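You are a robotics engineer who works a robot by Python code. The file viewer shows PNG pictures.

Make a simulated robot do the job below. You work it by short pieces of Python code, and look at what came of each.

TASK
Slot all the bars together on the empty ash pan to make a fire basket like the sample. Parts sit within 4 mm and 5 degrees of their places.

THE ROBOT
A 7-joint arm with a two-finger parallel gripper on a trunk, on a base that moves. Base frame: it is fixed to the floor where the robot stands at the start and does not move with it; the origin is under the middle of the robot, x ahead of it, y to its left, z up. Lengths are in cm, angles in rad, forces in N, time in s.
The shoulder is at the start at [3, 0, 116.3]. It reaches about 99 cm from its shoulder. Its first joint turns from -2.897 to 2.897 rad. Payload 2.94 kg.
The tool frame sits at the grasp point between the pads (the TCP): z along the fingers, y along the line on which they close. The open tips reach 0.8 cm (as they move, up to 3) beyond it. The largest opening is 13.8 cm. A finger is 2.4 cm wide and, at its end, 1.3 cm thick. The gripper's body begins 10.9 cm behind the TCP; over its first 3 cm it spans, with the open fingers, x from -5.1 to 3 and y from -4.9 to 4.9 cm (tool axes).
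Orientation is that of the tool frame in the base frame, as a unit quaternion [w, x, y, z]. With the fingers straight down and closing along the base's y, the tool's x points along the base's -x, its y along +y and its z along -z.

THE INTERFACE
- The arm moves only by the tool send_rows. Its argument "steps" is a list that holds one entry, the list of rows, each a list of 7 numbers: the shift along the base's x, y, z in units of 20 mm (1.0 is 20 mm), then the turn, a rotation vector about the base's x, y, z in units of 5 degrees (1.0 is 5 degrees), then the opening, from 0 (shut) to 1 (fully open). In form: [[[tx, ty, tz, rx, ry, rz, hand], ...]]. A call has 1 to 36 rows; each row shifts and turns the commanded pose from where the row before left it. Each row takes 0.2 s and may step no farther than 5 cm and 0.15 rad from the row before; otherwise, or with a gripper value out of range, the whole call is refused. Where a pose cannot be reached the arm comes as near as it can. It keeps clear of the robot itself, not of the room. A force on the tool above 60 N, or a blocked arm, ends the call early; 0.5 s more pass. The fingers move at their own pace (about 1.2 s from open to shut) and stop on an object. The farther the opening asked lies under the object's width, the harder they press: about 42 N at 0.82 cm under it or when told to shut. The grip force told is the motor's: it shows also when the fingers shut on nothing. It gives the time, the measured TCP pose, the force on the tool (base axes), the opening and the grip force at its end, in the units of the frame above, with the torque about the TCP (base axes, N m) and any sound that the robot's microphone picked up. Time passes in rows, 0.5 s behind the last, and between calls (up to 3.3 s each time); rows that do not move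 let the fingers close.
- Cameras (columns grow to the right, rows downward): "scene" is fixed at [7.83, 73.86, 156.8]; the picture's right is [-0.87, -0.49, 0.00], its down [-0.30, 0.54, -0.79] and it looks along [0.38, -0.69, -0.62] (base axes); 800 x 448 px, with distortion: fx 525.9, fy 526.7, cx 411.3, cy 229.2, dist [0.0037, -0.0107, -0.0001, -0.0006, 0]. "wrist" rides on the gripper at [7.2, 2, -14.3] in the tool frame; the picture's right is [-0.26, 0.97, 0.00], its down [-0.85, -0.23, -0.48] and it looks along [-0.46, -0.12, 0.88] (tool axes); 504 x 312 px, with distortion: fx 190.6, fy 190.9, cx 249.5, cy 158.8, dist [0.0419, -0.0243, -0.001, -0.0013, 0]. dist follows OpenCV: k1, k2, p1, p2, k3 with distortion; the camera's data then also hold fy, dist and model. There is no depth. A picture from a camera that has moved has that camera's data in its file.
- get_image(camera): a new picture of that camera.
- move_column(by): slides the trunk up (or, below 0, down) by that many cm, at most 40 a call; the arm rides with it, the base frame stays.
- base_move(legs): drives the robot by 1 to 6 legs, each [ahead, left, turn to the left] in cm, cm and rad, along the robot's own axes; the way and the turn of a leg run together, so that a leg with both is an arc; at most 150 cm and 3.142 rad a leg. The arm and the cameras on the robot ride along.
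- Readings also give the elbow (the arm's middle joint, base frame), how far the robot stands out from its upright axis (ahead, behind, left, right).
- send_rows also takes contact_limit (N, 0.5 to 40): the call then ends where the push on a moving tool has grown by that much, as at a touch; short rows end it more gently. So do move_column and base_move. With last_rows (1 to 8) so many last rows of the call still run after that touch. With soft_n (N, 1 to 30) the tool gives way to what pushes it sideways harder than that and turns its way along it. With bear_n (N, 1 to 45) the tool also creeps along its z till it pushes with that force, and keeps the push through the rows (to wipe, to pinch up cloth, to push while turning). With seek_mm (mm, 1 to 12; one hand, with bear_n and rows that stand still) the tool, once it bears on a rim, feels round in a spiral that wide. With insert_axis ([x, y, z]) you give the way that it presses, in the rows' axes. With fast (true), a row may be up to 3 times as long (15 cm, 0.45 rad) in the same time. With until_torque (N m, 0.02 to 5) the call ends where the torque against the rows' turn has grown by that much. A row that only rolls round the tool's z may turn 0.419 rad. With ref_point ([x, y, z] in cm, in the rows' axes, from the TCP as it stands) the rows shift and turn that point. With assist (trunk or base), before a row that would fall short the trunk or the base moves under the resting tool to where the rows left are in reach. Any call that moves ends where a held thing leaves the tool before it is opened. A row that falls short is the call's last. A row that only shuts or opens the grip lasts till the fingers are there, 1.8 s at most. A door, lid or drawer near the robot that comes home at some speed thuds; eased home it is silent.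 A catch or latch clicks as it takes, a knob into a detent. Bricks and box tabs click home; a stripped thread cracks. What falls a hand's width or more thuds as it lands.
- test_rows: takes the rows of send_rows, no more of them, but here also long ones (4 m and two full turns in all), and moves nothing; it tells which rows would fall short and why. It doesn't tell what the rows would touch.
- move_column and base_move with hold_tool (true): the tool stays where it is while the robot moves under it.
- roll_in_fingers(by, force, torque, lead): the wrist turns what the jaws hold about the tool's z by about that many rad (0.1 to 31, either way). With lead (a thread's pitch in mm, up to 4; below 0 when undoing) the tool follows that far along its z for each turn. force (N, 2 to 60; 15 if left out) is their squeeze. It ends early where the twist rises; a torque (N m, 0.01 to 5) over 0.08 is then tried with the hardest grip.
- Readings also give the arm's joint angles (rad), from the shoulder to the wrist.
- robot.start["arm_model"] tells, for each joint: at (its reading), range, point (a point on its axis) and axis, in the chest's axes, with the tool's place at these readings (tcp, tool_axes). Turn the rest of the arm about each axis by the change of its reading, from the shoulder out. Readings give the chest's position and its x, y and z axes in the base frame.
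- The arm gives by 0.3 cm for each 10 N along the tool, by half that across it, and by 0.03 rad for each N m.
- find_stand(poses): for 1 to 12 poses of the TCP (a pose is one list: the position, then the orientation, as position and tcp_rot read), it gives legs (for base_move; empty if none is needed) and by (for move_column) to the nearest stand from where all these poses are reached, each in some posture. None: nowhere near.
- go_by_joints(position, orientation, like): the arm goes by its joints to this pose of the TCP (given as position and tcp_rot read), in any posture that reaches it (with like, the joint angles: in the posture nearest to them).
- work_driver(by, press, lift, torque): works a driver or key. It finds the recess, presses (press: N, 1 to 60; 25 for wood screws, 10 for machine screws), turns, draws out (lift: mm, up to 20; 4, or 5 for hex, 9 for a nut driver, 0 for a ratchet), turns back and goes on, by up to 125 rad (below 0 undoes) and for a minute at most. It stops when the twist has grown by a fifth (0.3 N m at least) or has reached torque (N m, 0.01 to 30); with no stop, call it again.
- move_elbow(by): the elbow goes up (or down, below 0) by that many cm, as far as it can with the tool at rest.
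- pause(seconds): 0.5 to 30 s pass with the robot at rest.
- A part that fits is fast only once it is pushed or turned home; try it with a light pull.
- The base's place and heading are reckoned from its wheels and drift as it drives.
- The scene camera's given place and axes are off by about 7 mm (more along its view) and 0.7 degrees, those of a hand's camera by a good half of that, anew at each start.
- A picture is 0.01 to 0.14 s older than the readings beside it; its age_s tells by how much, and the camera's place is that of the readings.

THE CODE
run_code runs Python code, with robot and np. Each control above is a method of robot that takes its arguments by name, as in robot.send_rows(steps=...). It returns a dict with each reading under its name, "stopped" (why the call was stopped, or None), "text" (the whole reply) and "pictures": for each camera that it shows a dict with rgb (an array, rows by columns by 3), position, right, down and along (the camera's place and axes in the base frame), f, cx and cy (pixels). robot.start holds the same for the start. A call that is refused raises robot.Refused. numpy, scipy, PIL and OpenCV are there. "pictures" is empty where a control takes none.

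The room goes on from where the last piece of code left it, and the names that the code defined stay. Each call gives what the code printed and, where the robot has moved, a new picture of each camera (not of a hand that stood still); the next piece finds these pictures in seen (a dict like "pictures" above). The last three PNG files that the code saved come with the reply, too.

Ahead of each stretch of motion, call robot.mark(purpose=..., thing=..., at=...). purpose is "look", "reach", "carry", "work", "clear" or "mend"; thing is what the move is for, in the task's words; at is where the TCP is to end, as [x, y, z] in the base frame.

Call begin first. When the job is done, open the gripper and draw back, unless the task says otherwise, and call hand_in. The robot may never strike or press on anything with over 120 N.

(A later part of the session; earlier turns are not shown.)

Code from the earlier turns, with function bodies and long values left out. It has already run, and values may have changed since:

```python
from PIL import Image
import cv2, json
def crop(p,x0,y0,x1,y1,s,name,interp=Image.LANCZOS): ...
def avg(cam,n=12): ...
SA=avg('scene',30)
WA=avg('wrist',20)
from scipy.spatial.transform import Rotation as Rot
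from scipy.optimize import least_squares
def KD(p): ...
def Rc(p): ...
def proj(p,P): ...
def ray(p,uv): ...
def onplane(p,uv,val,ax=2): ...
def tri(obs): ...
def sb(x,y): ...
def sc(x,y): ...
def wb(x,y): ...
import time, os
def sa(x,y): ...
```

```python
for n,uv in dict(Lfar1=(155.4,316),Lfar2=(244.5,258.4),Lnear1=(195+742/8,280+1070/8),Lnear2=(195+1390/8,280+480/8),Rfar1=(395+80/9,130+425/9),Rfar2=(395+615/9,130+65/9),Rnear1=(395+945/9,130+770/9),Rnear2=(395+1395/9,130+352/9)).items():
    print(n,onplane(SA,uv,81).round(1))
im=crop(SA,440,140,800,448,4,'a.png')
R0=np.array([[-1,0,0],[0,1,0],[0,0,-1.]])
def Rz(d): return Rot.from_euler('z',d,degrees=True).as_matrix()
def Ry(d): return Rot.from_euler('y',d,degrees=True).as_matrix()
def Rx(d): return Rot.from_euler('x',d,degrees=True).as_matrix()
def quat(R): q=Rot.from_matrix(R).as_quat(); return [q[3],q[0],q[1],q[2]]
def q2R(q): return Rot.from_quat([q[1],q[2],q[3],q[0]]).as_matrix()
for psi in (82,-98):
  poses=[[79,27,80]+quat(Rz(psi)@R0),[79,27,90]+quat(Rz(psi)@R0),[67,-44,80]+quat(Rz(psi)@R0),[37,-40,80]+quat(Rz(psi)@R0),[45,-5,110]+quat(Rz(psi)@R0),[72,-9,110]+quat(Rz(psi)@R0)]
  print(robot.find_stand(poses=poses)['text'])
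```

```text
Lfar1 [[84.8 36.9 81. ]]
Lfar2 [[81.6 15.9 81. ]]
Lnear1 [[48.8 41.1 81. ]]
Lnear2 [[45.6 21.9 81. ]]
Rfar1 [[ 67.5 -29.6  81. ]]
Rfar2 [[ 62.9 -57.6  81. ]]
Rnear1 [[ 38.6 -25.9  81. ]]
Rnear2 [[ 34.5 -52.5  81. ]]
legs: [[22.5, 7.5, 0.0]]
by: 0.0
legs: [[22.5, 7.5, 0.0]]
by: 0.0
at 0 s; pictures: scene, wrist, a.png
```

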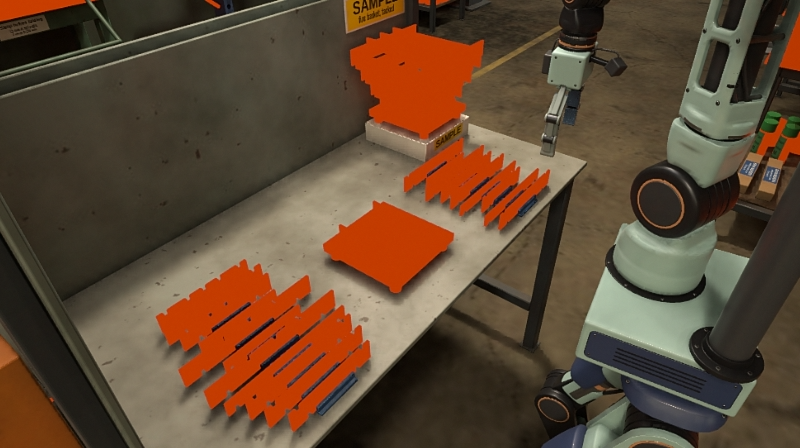

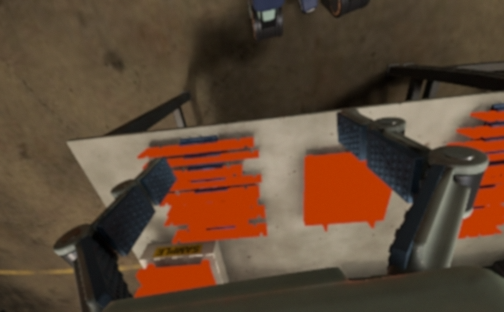

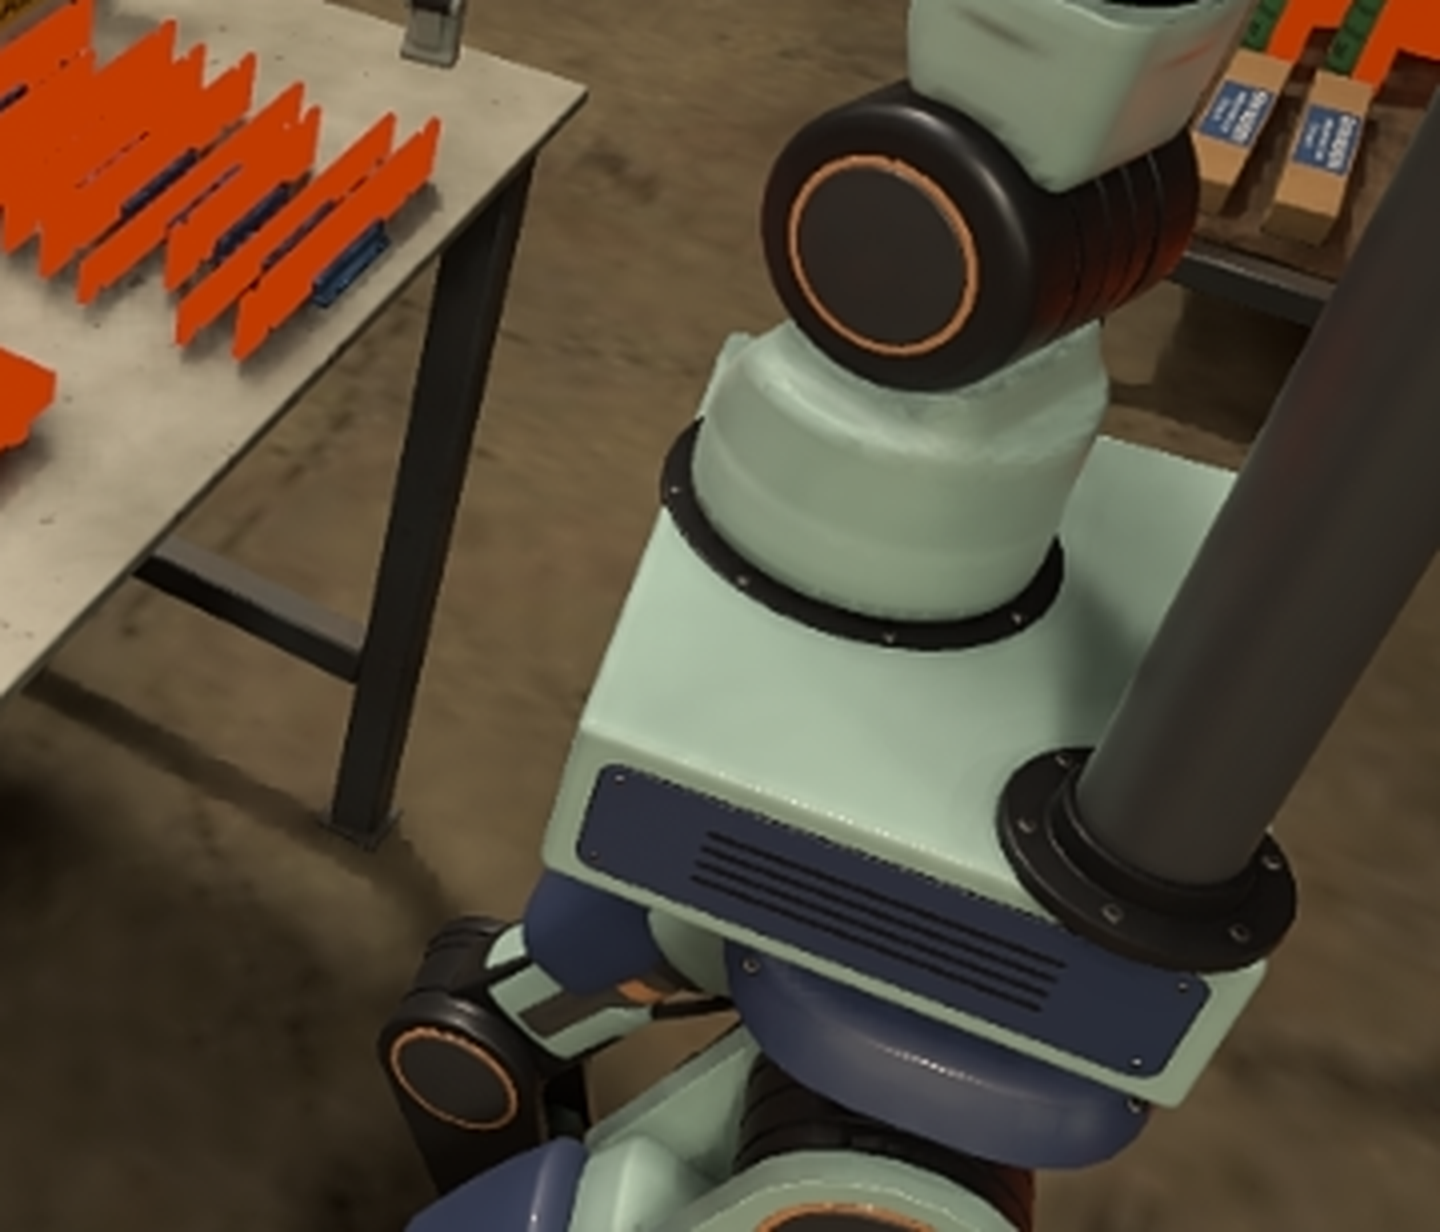

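```python
print('knee',tri([(SA,(556,392)),(WA,(267,21))]))
for z in (100,101,102): print('chest corner',onplane(SA,(440+583/4,140+722/4),z).round(1),onplane(SA,(440+735/4,140+338/4),z).round(1),onplane(SA,(440+1265/4,140+965/4),z).round(1))
print('leg foot',onplane(SA,(440+360/4,140+835/4),0).round(1))
print('thigh',onplane(SA,(440+525/4,140+920/4),-9,1).round(1),onplane(SA,(440+430/4,140+935/4),-9,1).round(1),onplane(SA,(440+380/4,140+1050/4),-7,1).round(1))
crop(WA,150,0,504,130,4,'a.png')
```

```text
knee (array([ 12.74, -12.08,  44.53]), [array([6.2, 1.4]), array([1.7, 5. ])])
chest corner [[ 10.8  16.8 100. ]] [[ 10.7  -9.  100. ]] [[-11.   16.6 100. ]]
chest corner [[ 10.8  17.8 101. ]] [[ 10.7  -7.6 101. ]] [[-10.6  17.6 101. ]]
chest corner [[ 10.7  18.8 102. ]] [[ 10.6  -6.1 102. ]] [[-10.3  18.6 102. ]]
leg foot [[ 30.8 -59.4   0. ]]
thigh [[12.1 -9.  57.8]] [[17.  -9.  53.3]] [[17.9 -7.  43.6]]
at 0 s; pictures: a.png
```

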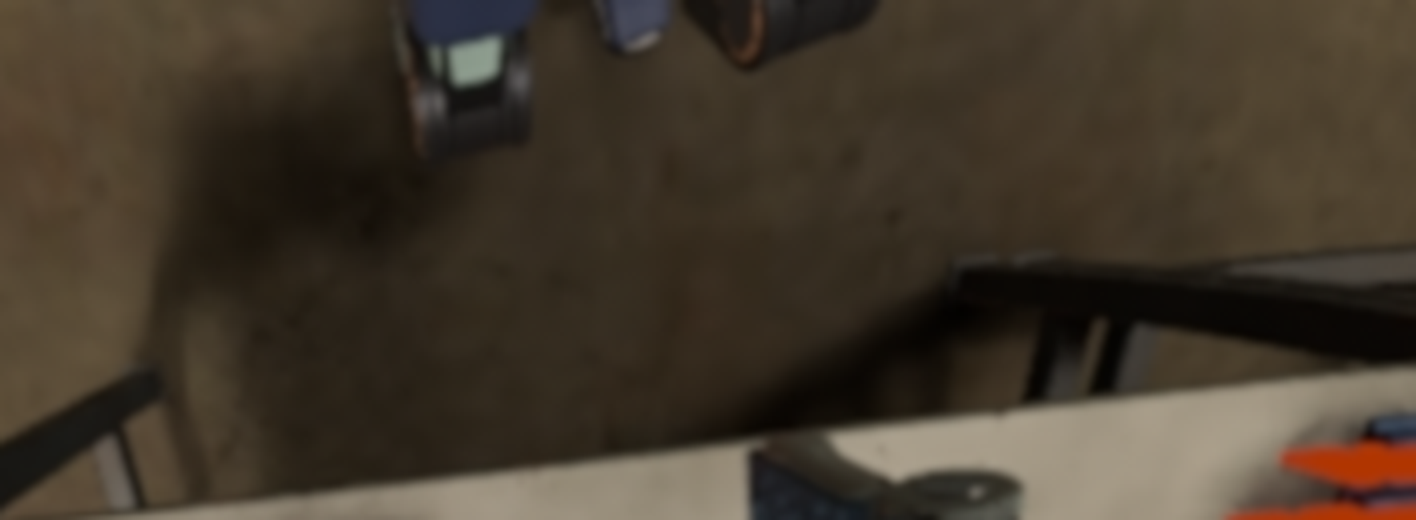

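```python
import pickle
V={}   # stored views
def store(name,r,n=6,cams=('scene','wrist')):
    for c in cams:
        p=avg(c,n); p['tcp']=np.array(r['position']); p['R']=q2R(r['tcp_rot']); p['open']=r['opening']; p['cam']=c
        V[name+'_'+c[0]]=p
SA['cam']='scene'; WA['cam']='wrist'
for p in (SA,WA): p['tcp']=np.array(robot.start['position']); p['R']=q2R(robot.start['tcp_rot']); p['open']=13.8
V['s0_s']=SA; V['s0_w']=WA
robot.mark(purpose='reach',thing='bars and ash pan on the table',at=[44.3,-17.5,109.2])
r=robot.base_move(legs=[[18,5,0]])
print(r['text']); last=r
store('b0',r)
crop(V['b0_w'],0,0,504,312,3,'a.png')
```

```text
time_s: 1.8
position: [44.49, -17.49, 109.22]
tcp_rot: [0.001, 0.0, 1.0, 0.0]
contact_force: [-0.1, 0.1, 0.0]
torque: [-0.04, 0.04, 0.02]
opening: 13.8
finger_force: 0.1
joint angles: [0.503, -0.066, -0.255, 2.204, -0.019, 1.002, -0.747]
elbow: [21.84, 3.65, 152.4]
trunk travel left (down, up): [-38.3, 7.0]
robot x, y, heading: [18.13, 4.89, -0.001]
stands out: [31.5, 28.3, 28.3, 31.8]
chest position: [18.17, 5.05, 116.29]
chest axes: [[1.0, 0.0003, -0.0003], [-0.0003, 1.0, -0.0001], [0.0003, 0.0001, 1.0]]
at 2 s; pictures: scene, wrist, a.png
```

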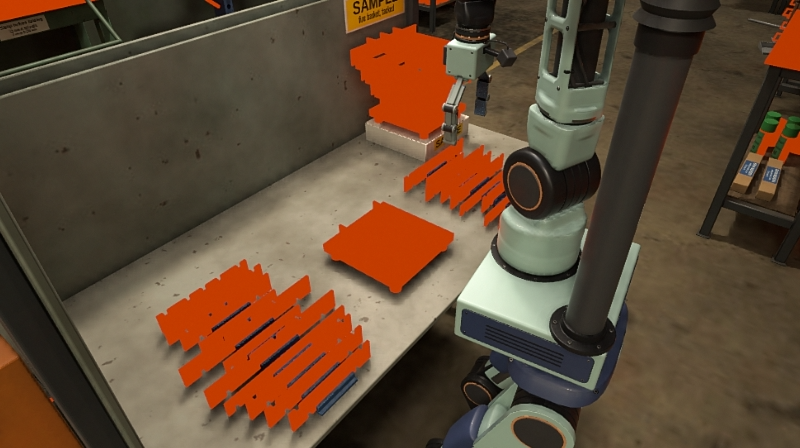

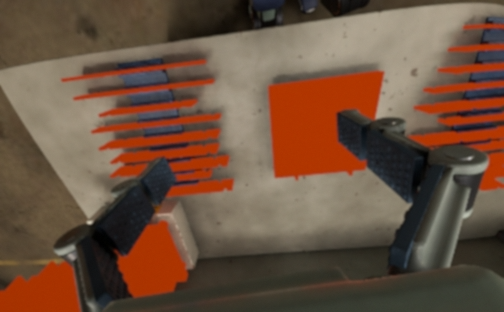

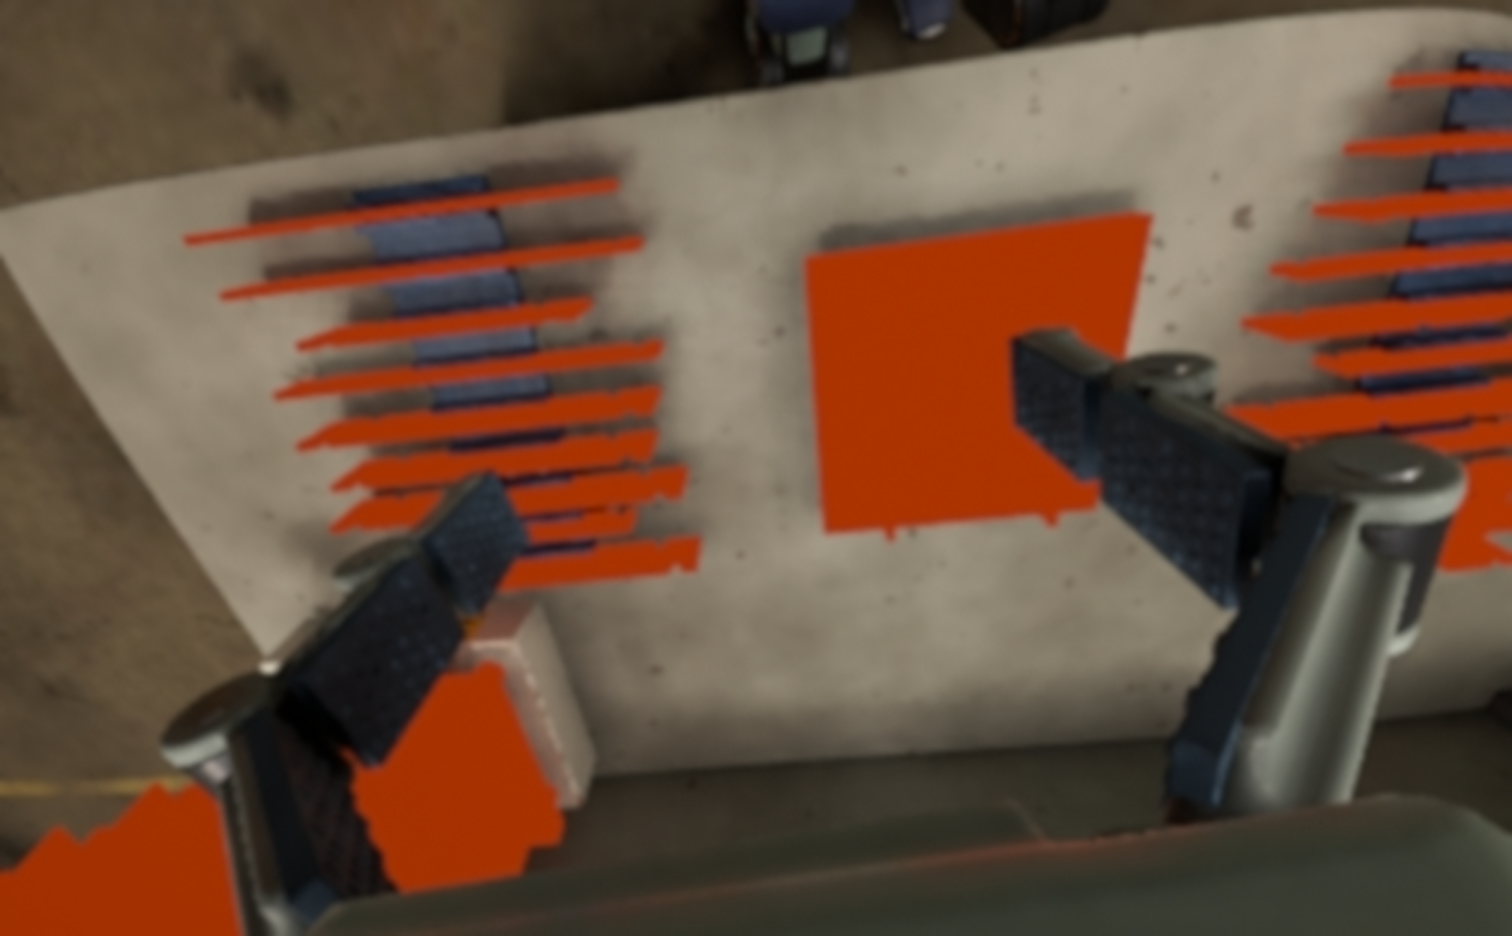

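```python
B0=V['b0_w']
def tri3(name,s,w0,w1):
    o=[]
    if s is not None: o.append((SA,s))
    if w0 is not None: o.append((WA,wb(*w0)))
    if w1 is not None: o.append((B0,wb(*w1)))
    print(name,tri(o), tri(o[1:])[0] if len(o)==3 else '')
tri3('spikeR',sb(318,376),(978,697),(891,543))
tri3('spikeL',sb(146,494),(1121,688),(1053,527))
tri3('pan FR',sb(366,382),(913,677),(826,533))
tri3('pan FL',sb(64,597),(1152,660),None)
tri3('pan NR',sb(720,541),(913,472),(805,258))
tri3('Rfar L',sb(470,262),(802,708),(696,570))
tri3('Rnear R',sb(1200,220),(411,472),(183,241))
tri3('block FL bot',sa(575,965),(660,730),(540,605))
tri3('block BL bot',sa(217,838),None,(597,770))
tri3('block BL top',sa(213,738),None,(578,808))
tri3('block FL top',sa(578,862),None,(512,645))
print(onplane(B0,[wb(805,258),wb(1153,215),wb(826,533),wb(1095,508)],80.5))
print(onplane(B0,[wb(0,212),wb(500,125),wb(1000,50),wb(600,777),wb(1150,738)],75))
```

```text
spikeR (array([ 65.69, -11.48,  85.83]), [array([-0.6, -1.8]), array([-0.4, -2.5]), array([0.4, 0.8])]) [ 63.72 -11.9   88.16]
spikeL (array([66.97,  0.69, 86.45]), [array([-0.7, -1.9]), array([-0.8, -2.5]), array([0.6, 0.8])]) [64.68 -0.55 88.98]
pan FR (array([ 66.1 , -16.47,  82.09]), [array([-0.1, -1.1]), array([ 0. , -1.9]), array([0.1, 1.2])]) [ 64.34 -16.59  84.22]
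pan FL (array([68.44,  5.36, 83.25]), [array([-0.9, -1.6]), array([-0.3, -1.5])]) 
pan NR (array([ 44.12, -13.28,  81.83]), [array([4. , 1.8]), array([0.7, 1.2]), array([1. , 3.4])]) [ 43.35 -13.45  82.46]
Rfar L (array([ 66.78, -28.23,  82.54]), [array([ 0.1, -1.5]), array([-0.6, -2.4]), array([1.2, 1.3])]) [ 64.24 -27.61  85.5 ]
Rnear R (array([ 33.02, -51.97,  82.47]), [array([ 6.2, -1.6]), array([2.3, 0.4]), array([6.9, 5.1])]) [ 32.1  -50.89  84.44]
block FL bot (array([ 69.26, -45.12,  79.03]), [array([-0.3, -4.1]), array([-0.9, -4.1]), array([2.8, 0.7])]) [ 65.42 -42.64  83.9 ]
block BL bot (array([ 93.94, -50.16,  77.31]), [array([-2. , -4.4]), array([ 0.6, -4.7])]) 
block BL top (array([ 94.5 , -51.56,  81.93]), [array([-1.2, -3.2]), array([ 0.6, -3.6])]) 
block FL top (array([ 71.38, -49.39,  80.78]), [array([-0.3, -0.3]), array([-0.1, -0.4])]) 
[[ 43.631 -13.272  80.5  ]
 [ 47.257  10.014  80.5  ]
 [ 66.837 -16.471  80.5  ]
 [ 70.349   6.655  80.5  ]]
[[ 24.782 -72.386  75.   ]
 [ 30.214 -32.138  75.   ]
 [ 35.111   2.627  75.   ]
 [100.763 -53.324  75.   ]
 [111.452  16.459  75.   ]]
at 2 s; pictures: none, as the robot has not moved
```

```python
from scipy.spatial.transform import Slerp
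from scipy.ndimage import gaussian_filter1d
TH=-8.85; O=np.array([57.0,-3.3,0.])
def T2B(p): return O+np.asarray(p,float)@Rz(TH).T
def B2T(p): return (np.asarray(p,float)-O)@Rz(TH)
# nominal camera mount from the pictures' own data
CAMt=B0['R'].T@(B0['position']-B0['tcp']); CAMR=B0['R'].T@Rc(B0).T
print(CAMt,CAMR)
def cam_pose(posT,yaw,pitch,roll=0):
    # camera at posT (table frame), looking along heading yaw (deg from +u), pitch deg above level; picture upside down as mounted
    a=Rz(TH+yaw)@Ry(-pitch)@Rx(roll)
    C=np.stack([a[:,1],a[:,2],a[:,0]],1)  # right=left of heading, down=up, along
    R=Rot.from_matrix(C@CAMR.T).as_matrix(); return T2B(posT)-R@CAMt,R
def cur():
    return np.array(last['position'],float),q2R(last['tcp_rot']),last['opening']/13.8
def make_rows(wps,start=None,vmax=3.6,wmax=0.125,blend=3.0,acc=1.2,vend=0.0,hand_by=None):
    # wps: list of (pos,R,hand). Smooth path with rounded corners and eased speed.
    p0,R0_,h0=start if start is not None else cur()
    P=[p0]+[np.asarray(w[0],float) for w in wps]; Rs=[R0_]+[w[1] for w in wps]; H=[h0]+[w[2] for w in wps]
    rots=Rot.from_matrix(np.array(Rs))
    L=[max(np.linalg.norm(P[i+1]-P[i]),(rots[i+1]*rots[i].inv()).magnitude()*vmax/wmax,1e-3) for i in range(len(wps))]
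    S=np.r_[0,np.cumsum(L)]; ds=0.05; s=np.linspace(0,S[-1],max(int(S[-1]/ds),4)+1)
    pos=np.stack([np.interp(s,S,np.array(P)[:,k]) for k in range(3)],1)
    q=Slerp(S,rots)(s).as_quat()
    for i in range(1,len(q)):
        if q[i]@q[i-1]<0: q[i]=-q[i]
    if len(wps)>1 and blend>0:
        n=int(blend/ds); n=min(n,len(s)-1)
        def sm(a):
            e=np.concatenate([2*a[0]-a[n:0:-1],a,2*a[-1]-a[-2:-n-2:-1]])
            k=np.hanning(2*n+1); k/=k.sum()
            return np.stack([np.convolve(e[:,j],k,'valid') for j in range(a.shape[1])],1)
        pos=sm(pos); q=sm(q)
    hand=np.interp(s,S,H)
    tot=S[-1]
    N=1
    while True:
        k=np.arange(N); v=np.minimum(np.minimum(vmax,acc*(k+1)),vend+acc*0.75*(N-k)-acc*0.25)
        if v.sum()>=tot: break
        N+=1
    ss=np.cumsum(v)/v.sum()*tot
    pp=np.stack([np.interp(ss,s,pos[:,k]) for k in range(3)],1); qq=np.stack([np.interp(ss,s,q[:,k]) for k in range(4)],1); hh=np.interp(ss,s,hand)
    rows=[]; pl=p0; rl=Rot.from_matrix(R0_)
    for a,b,h in zip(pp,qq,hh):
        rb=Rot.from_quat(b); rows.append(list((a-pl)/2)+list(np.degrees((rb*rl.inv()).as_rotvec())/5)+[float(np.clip(h,0,1))]); pl=a; rl=rb
    return [[float(x) for x in r_] for r_ in rows]
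def send(rows,show=True,**kw):
    global last
    for i in range(0,len(rows),36):
        last=robot.send_rows(steps=[rows[i:i+36]],**kw)
        if last['stopped']: break
    if show: print({k:last[k] for k in ('stopped','time_s','position','tcp_rot','contact_force','torque','opening','finger_force','joint angles') if k in last}, [l for l in last['text'].split('\n') if ':' not in l or 'sound' in l or 'short' in l])
    return last
HP=2.2/13.8
L1=cam_pose([-3,-37,113],0,-78)
L2=cam_pose([-10,-54.8,96],0,3)
L3=cam_pose([31,-12,96],-70,3)
for L in (L1,L2,L3): print(L[0],B2T(L[0]),L[1][:,2],L[0]-27.2*L[1][:,2])
rows=make_rows([(L1[0],L1[1],HP)]); print(len(rows),robot.test_rows(steps=[rows])['text'])
rows2=make_rows([(L2[0],L2[1],HP)],start=(L1[0],L1[1],HP)); print(len(rows2),robot.test_rows(steps=[rows+rows2])['text'])
```

```text
[  7.351   1.96  -14.335] [[-0.261 -0.85  -0.458]
 [ 0.965 -0.23  -0.124]
 [ 0.001 -0.474  0.88 ]]
[ 51.586 -39.866  97.105] [  0.276 -36.963  97.105] [-0.277  0.044 -0.96 ] [ 59.132 -41.057 123.211]
[ 54.712 -58.367  96.749] [  6.211 -54.763  96.749] [ 0.893 -0.138 -0.428] [ 30.414 -54.6   108.378]
[ 88.955 -35.825  96.749] [ 36.579 -27.221  96.749] [ 0.175 -0.887 -0.428] [ 84.185 -11.703 108.378]
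11 every row is in reach
15 every row is in reach
at 2 s; pictures: scene, wrist
```

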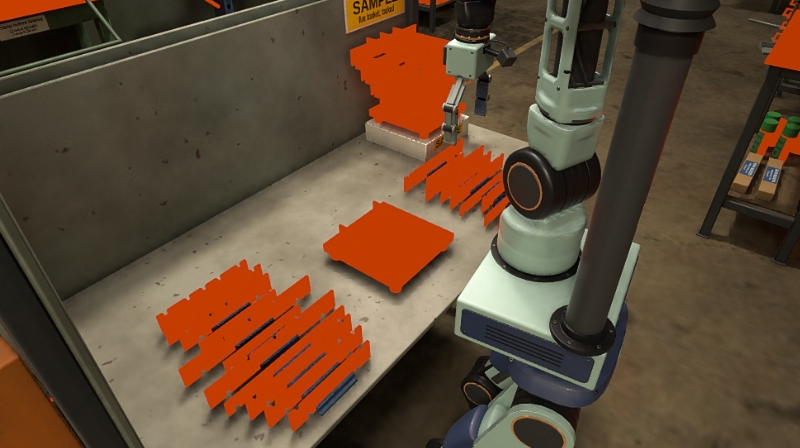

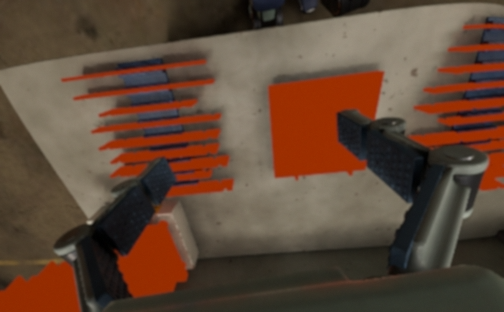

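```python
robot.mark(purpose='look',thing='bars in the right rack',at=list(map(float,L1[0])))
send(rows); store('L1',last)
crop(V['L1_w'],0,0,504,312,3,'a.png')
```

```text
{'stopped': None, 'time_s': 4.6, 'position': [51.66, -39.85, 97.15], 'tcp_rot': [-0.14, -0.052, 0.988, 0.03], 'contact_force': [0.5, -0.1, 0.3], 'torque': [0.05, -0.03, -0.01], 'opening': 2.21, 'finger_force': 0.0, 'joint angles': [0.709, 0.822, -0.284, 1.323, 0.01, 1.227, -1.037]} []
at 5 s; pictures: scene, wrist, a.png
```

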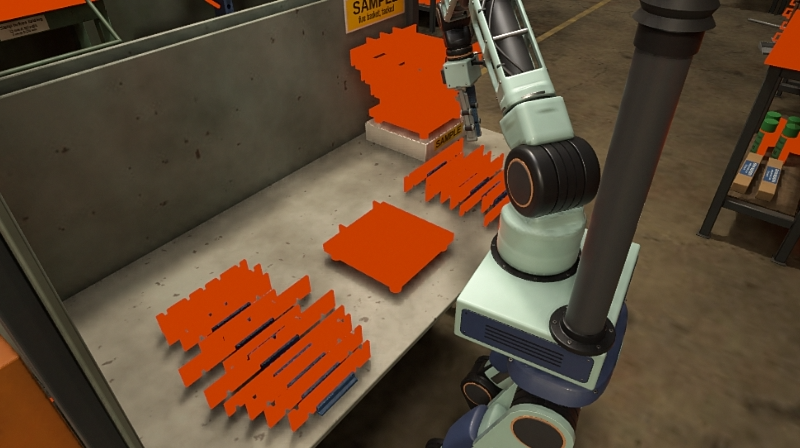

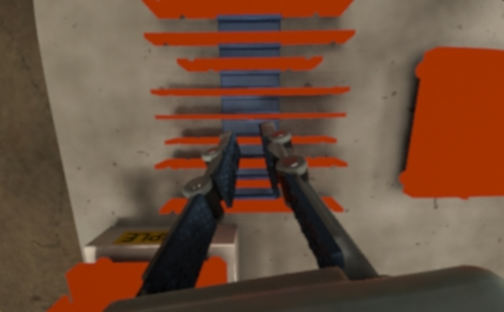

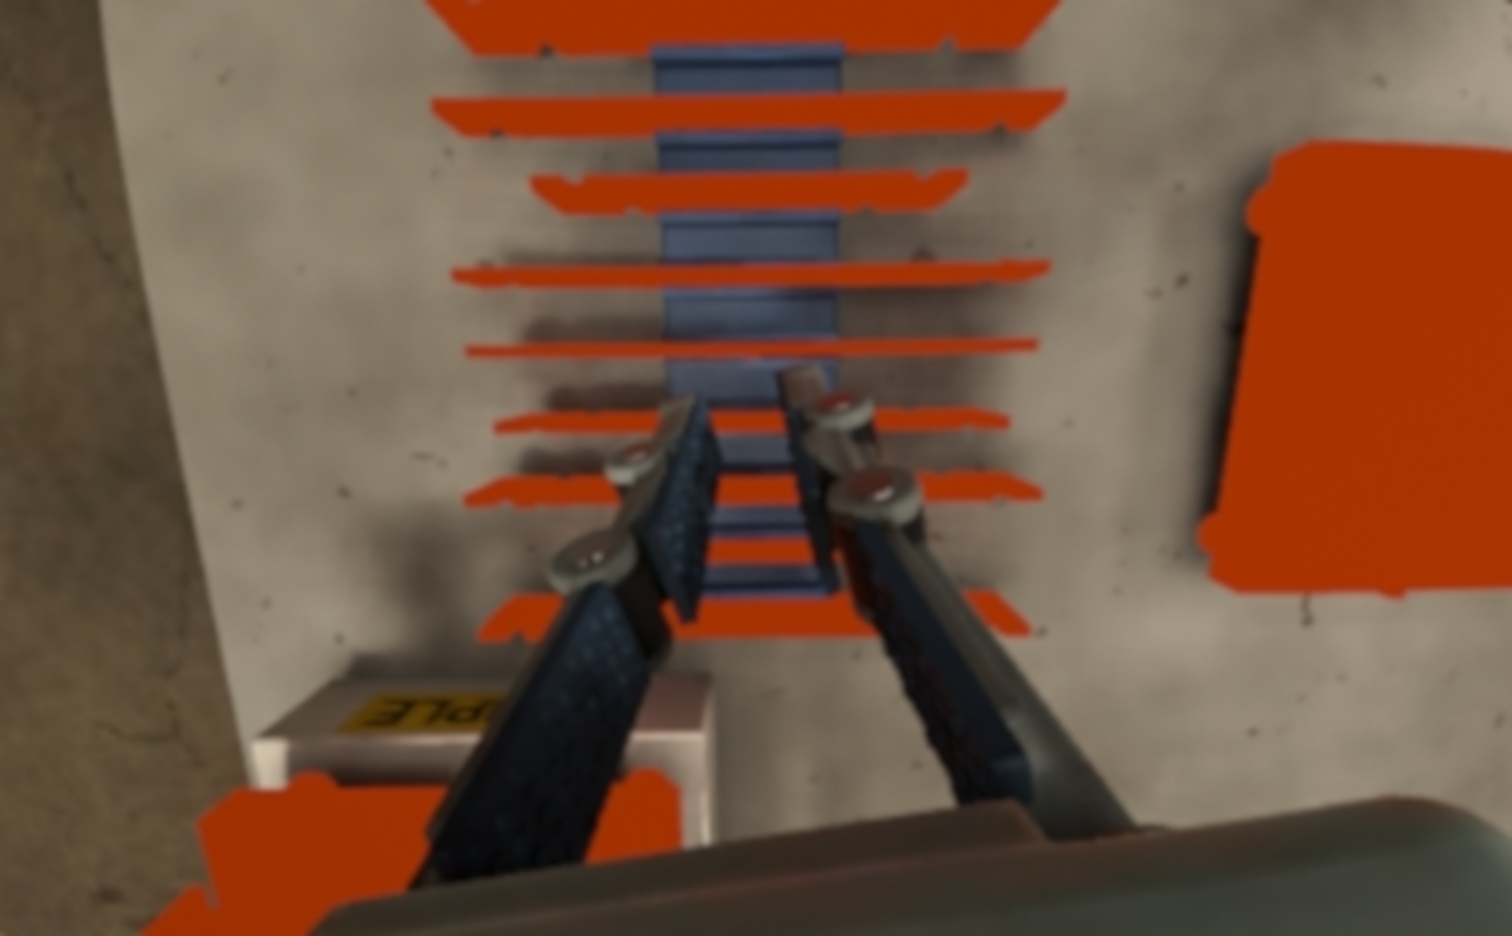

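```python
W1=V['L1_w']
X=tri([(B0,wb(512,645)),(W1,wb(708,735))]); print(X,B2T(X[0]))
X=tri([(B0,wb(540,605)),(W1,wb(712,675))]); print(X,B2T(X[0]))
print(B2T(onplane(W1,[wb(708,735),wb(252,740)],80.5)))
print(B2T(onplane(W1,[wb(712,675),wb(345,678)],74.5)))
for u in (15,17,19,21):
    d=ray(SA,sa(923,238))[0]; pT=B2T(SA['position']); dT=d@Rz(TH); print(pT+dT*(u-pT[0])/dT[0], end=' ')
    d=ray(B0,wb(155,785))[0]; pT=B2T(B0['position']); dT=d@Rz(TH); print(pT+dT*(u-pT[0])/dT[0])
```

```text
(array([ 66.36, -44.27,  87.33]), [array([0.1, 0.3]), array([-0.1, -0.5])]) [ 15.552 -39.042  87.33 ]
(array([ 67.24, -44.55,  80.84]), [array([-0.3, -0.7]), array([0.4, 1.3])]) [ 16.464 -39.183  80.84 ]
[[ 20.571 -39.606  80.5  ]
 [ 20.55  -68.117  80.5  ]]
[[ 19.99  -39.73   74.5  ]
 [ 19.881 -66.322  74.5  ]]
[ 15.    -61.274 107.793] [ 15.    -59.723  98.605]
[ 17.    -64.718 106.494] [ 17.    -62.444  97.083]
[ 19.    -68.162 105.195] [ 19.    -65.164  95.561]
[ 21.    -71.607 103.896] [ 21.    -67.885  94.039]
at 5 s; pictures: none, as the robot has not moved
```

```python
def rectify(p,z,u0=-30,u1=60,v0=-75,v1=60,res=0.125):
    us=np.arange(u1,u0,-res); vs=np.arange(v1,v0,-res)
    UU,VV=np.meshgrid(us,vs,indexing='ij'); P=T2B(np.stack([UU.ravel(),VV.ravel(),np.full(UU.size,z)],1))
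    uv=proj(p,P); q=(P-p['position'])@Rc(p).T; bad=(q[:,2]<0.1)|((q[:,0]**2+q[:,1]**2)>2.6*q[:,2]**2); uv[bad]=-10
    uv=uv.reshape(UU.shape+(2,)).astype(np.float32)
    return cv2.remap(p['rgb'].astype(np.float32),uv[...,0],uv[...,1],cv2.INTER_CUBIC)
for n,p in (('a',SA),('b',B0),('c',W1)):
    Image.fromarray(rectify(p,79).clip(0,255).astype(np.uint8)).save(n+'.png')
```

```text
at 5 s; pictures: a.png, b.png, c.png
```

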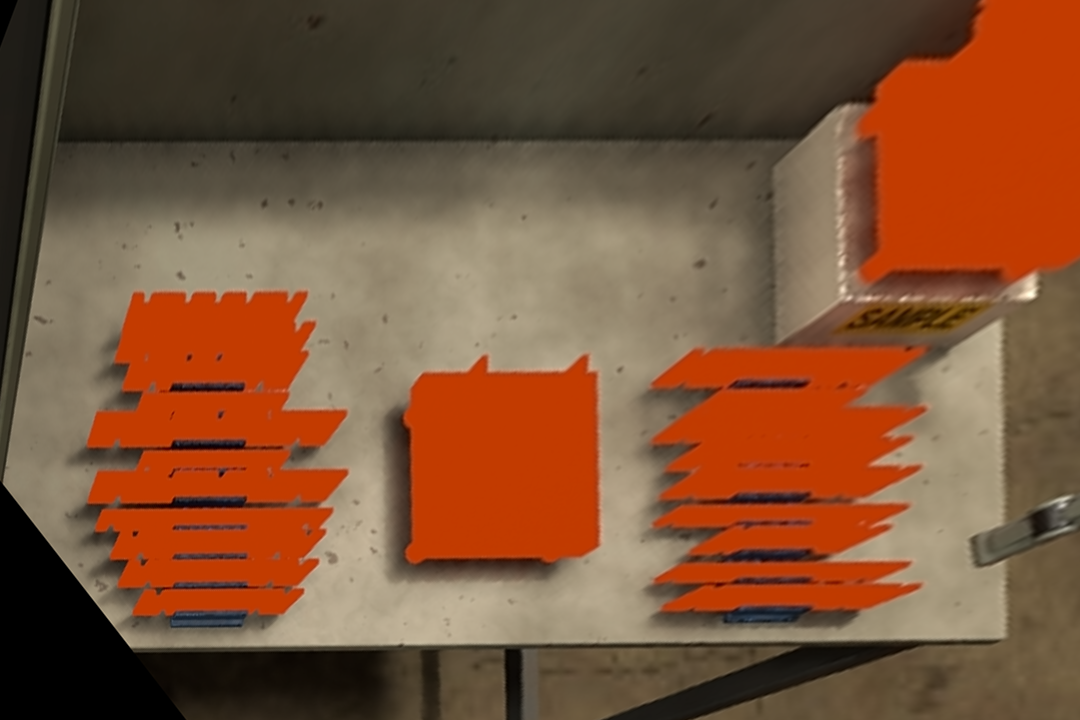

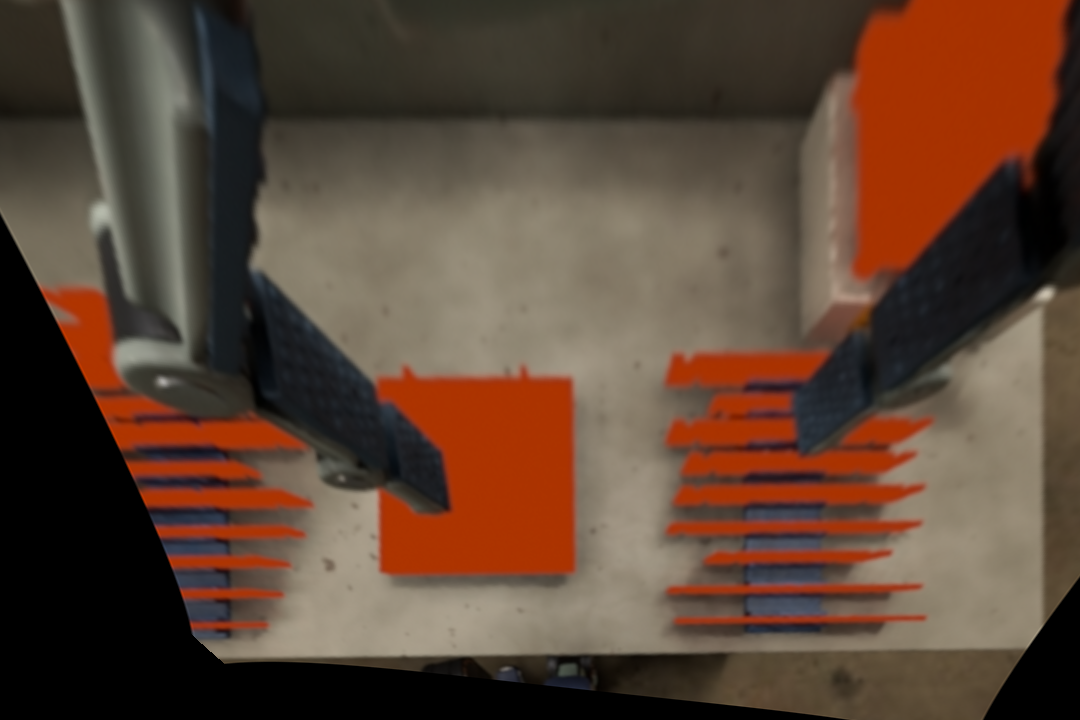

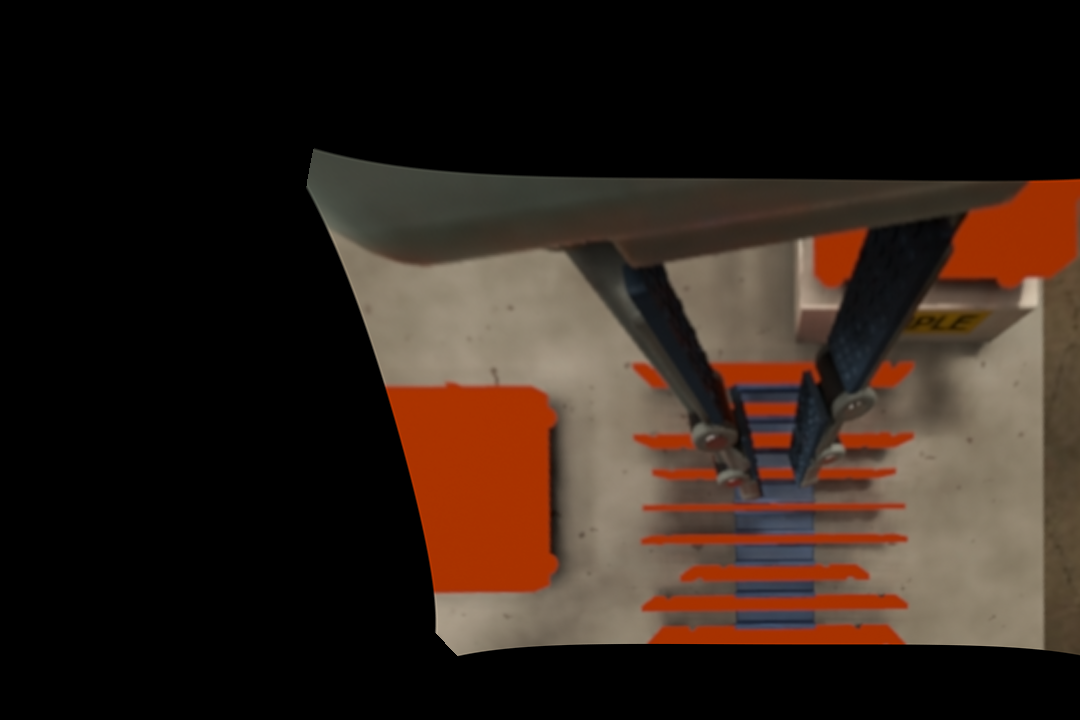

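```python
def rc(c,r,z=79): return T2B([60-r*0.125,60-c*0.125,z])
def refine(p,uv,rad=3):
    g=p['rgb'].mean(2).astype(np.float32); s=1.0 if p['cam']=='scene' else 1.2
    d=cv2.GaussianBlur(g,(0,0),4)-cv2.GaussianBlur(g,(0,0),s)
    x,y=int(round(uv[0])),int(round(uv[1])); w=d[y-rad:y+rad+1,x-rad:x+rad+1]; j,i=np.unravel_index(w.argmax(),w.shape); x+=i-rad; y+=j-rad
    fx=(d[y,x-1]-d[y,x+1])/(2*(d[y,x-1]-2*d[y,x]+d[y,x+1])); fy=(d[y-1,x]-d[y+1,x])/(2*(d[y-1,x]-2*d[y,x]+d[y+1,x]))
    return np.array([x+np.clip(fx,-1,1),y+np.clip(fy,-1,1)]),d[y,x]
man={'s0_s':{1:(699,264),2:(713,203),3:(524,217),4:(621,369),6:(357,557),7:(385,527),8:(372,521),9:(447,622)},
     'b0_w':{1:(723,252),2:(741,185),3:(516,200),4:(623,367),6:(329,565),7:(369,528),8:(350,523),9:(436,630)},
     'L1_w':{4:(620,372)}}
OBS=[]
for k,d in man.items():
    for i,cr in d.items():
        uv,s=refine(V[k],proj(V[k],rc(*cr))[0],2); OBS.append((k,i,uv))
CAL=dict(s=np.zeros(6),w=np.zeros(6),b=np.zeros(3),zt=80.)
def corr(k,cal=None,dv=None):
    cal=cal or CAL; p=dict(V[k]) if isinstance(k,str) else dict(k); R=Rc(p); 
    e=cal['s'] if p['cam']=='scene' else cal['w']
    pos=p['position']+e[:3]@R; R=Rot.from_rotvec(np.radians(e[3:])).as_matrix().T@R
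    if isinstance(k,str) and k=='s0_w':
        Q=Rz(cal['b'][2]); pos=Q@pos+np.r_[cal['b'][:2],0]; R=R@Q.T
    if dv is not None:
        pos=pos+dv[:3]; R=R@Rot.from_rotvec(np.radians(dv[3:])).as_matrix().T
    p['position']=pos; p['right'],p['down'],p['along']=R; return p
def BA(OBS,extra=None,sig=0.3,verbose=True):
    global CAL,PTS
    ids=sorted({o[1] for o in OBS}); ix={i:n for n,i in enumerate(ids)}; ks=sorted({o[0] for o in OBS})
    x0=np.zeros((len(ids),2))
    for k,i,uv in OBS: x0[ix[i]]=onplane(corr(k),uv,CAL['zt'])[0,:2]
    G={k:(np.array([ix[o[1]] for o in OBS if o[0]==k]),np.array([o[2] for o in OBS if o[0]==k])) for k in ks}
    def un(x): return dict(s=x[:6],w=x[6:12],b=x[12:15],zt=x[15]),x[16:].reshape(-1,2)
    def f(x):
        cal,P=un(x); P=np.c_[P,np.full(len(P),cal['zt'])]
        r=[((proj(corr(k,cal),P[G[k][0]])-G[k][1])/sig).ravel() for k in ks]
        r+=[cal['s']/[.6,.6,1,.6,.6,.6],cal['w']/.35,cal['b']/[.4,.4,.3]]
        if extra: r.append(extra(cal))
        return np.concatenate(r)
    s=least_squares(f,np.r_[CAL['s'],CAL['w'],CAL['b'],CAL['zt'],x0.ravel()],loss='soft_l1')
    CAL,P=un(s.x); PTS={i:np.r_[P[ix[i]],CAL['zt']] for i in ids}
    sd=np.sqrt(np.diag(np.linalg.inv(s.jac.T@s.jac)))[:16]
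    if verbose:
        print(CAL,'\nsd',sd)
        for k in ks: 
            e=proj(corr(k),np.array([PTS[ids[j]] for j in G[k][0]]))-G[k][1]; print(k,len(e),np.sqrt((e**2).mean(0)),np.abs(e).max())
BA(OBS)
```

```text
{'s': array([-5.69 ,  2.856, -1.483,  1.974,  3.553, -1.059]), 'w': array([-0.888, -0.026, -0.293,  0.599, -0.47 , -0.433]), 'b': array([0., 0., 0.]), 'zt': np.float64(81.18076558599677)} 
sd [2.498 1.184 1.652 0.396 1.029 0.889 1.461 0.351 0.502 0.529 0.612 0.622 0.4   0.4   0.3   0.599]
L1_w 1 [0.129 0.076] 0.12850359799961097
b0_w 8 [2.842 0.732] 7.995615489439274
s0_s 8 [1.457 0.635] 3.421259126848497
at 5 s; pictures: none, as the robot has not moved
```

```python
CAL=dict(s=np.zeros(6),w=np.zeros(6),b=np.zeros(3),zt=81.)
def hp(p):
    g=p['rgb'].mean(2).astype(np.float32); q=dict(p); d=g/cv2.GaussianBlur(g,(0,0),5); a=p['rgb']
    o=np.repeat((128+(d-1)*600)[...,None],3,2); m=(a[...,0]>2.2*a[...,1]); o[m]=(200,60,0); q['rgb']=o; return q
for n,k in (('a','s0_s'),('b','b0_w'),('c','L1_w')):
    Image.fromarray(rectify(hp(V[k]),81,-25,45,-70,45,0.08).clip(0,255).astype(np.uint8)).save(n+'.png')
```

```text
at 5 s; pictures: a.png, b.png, c.png
```

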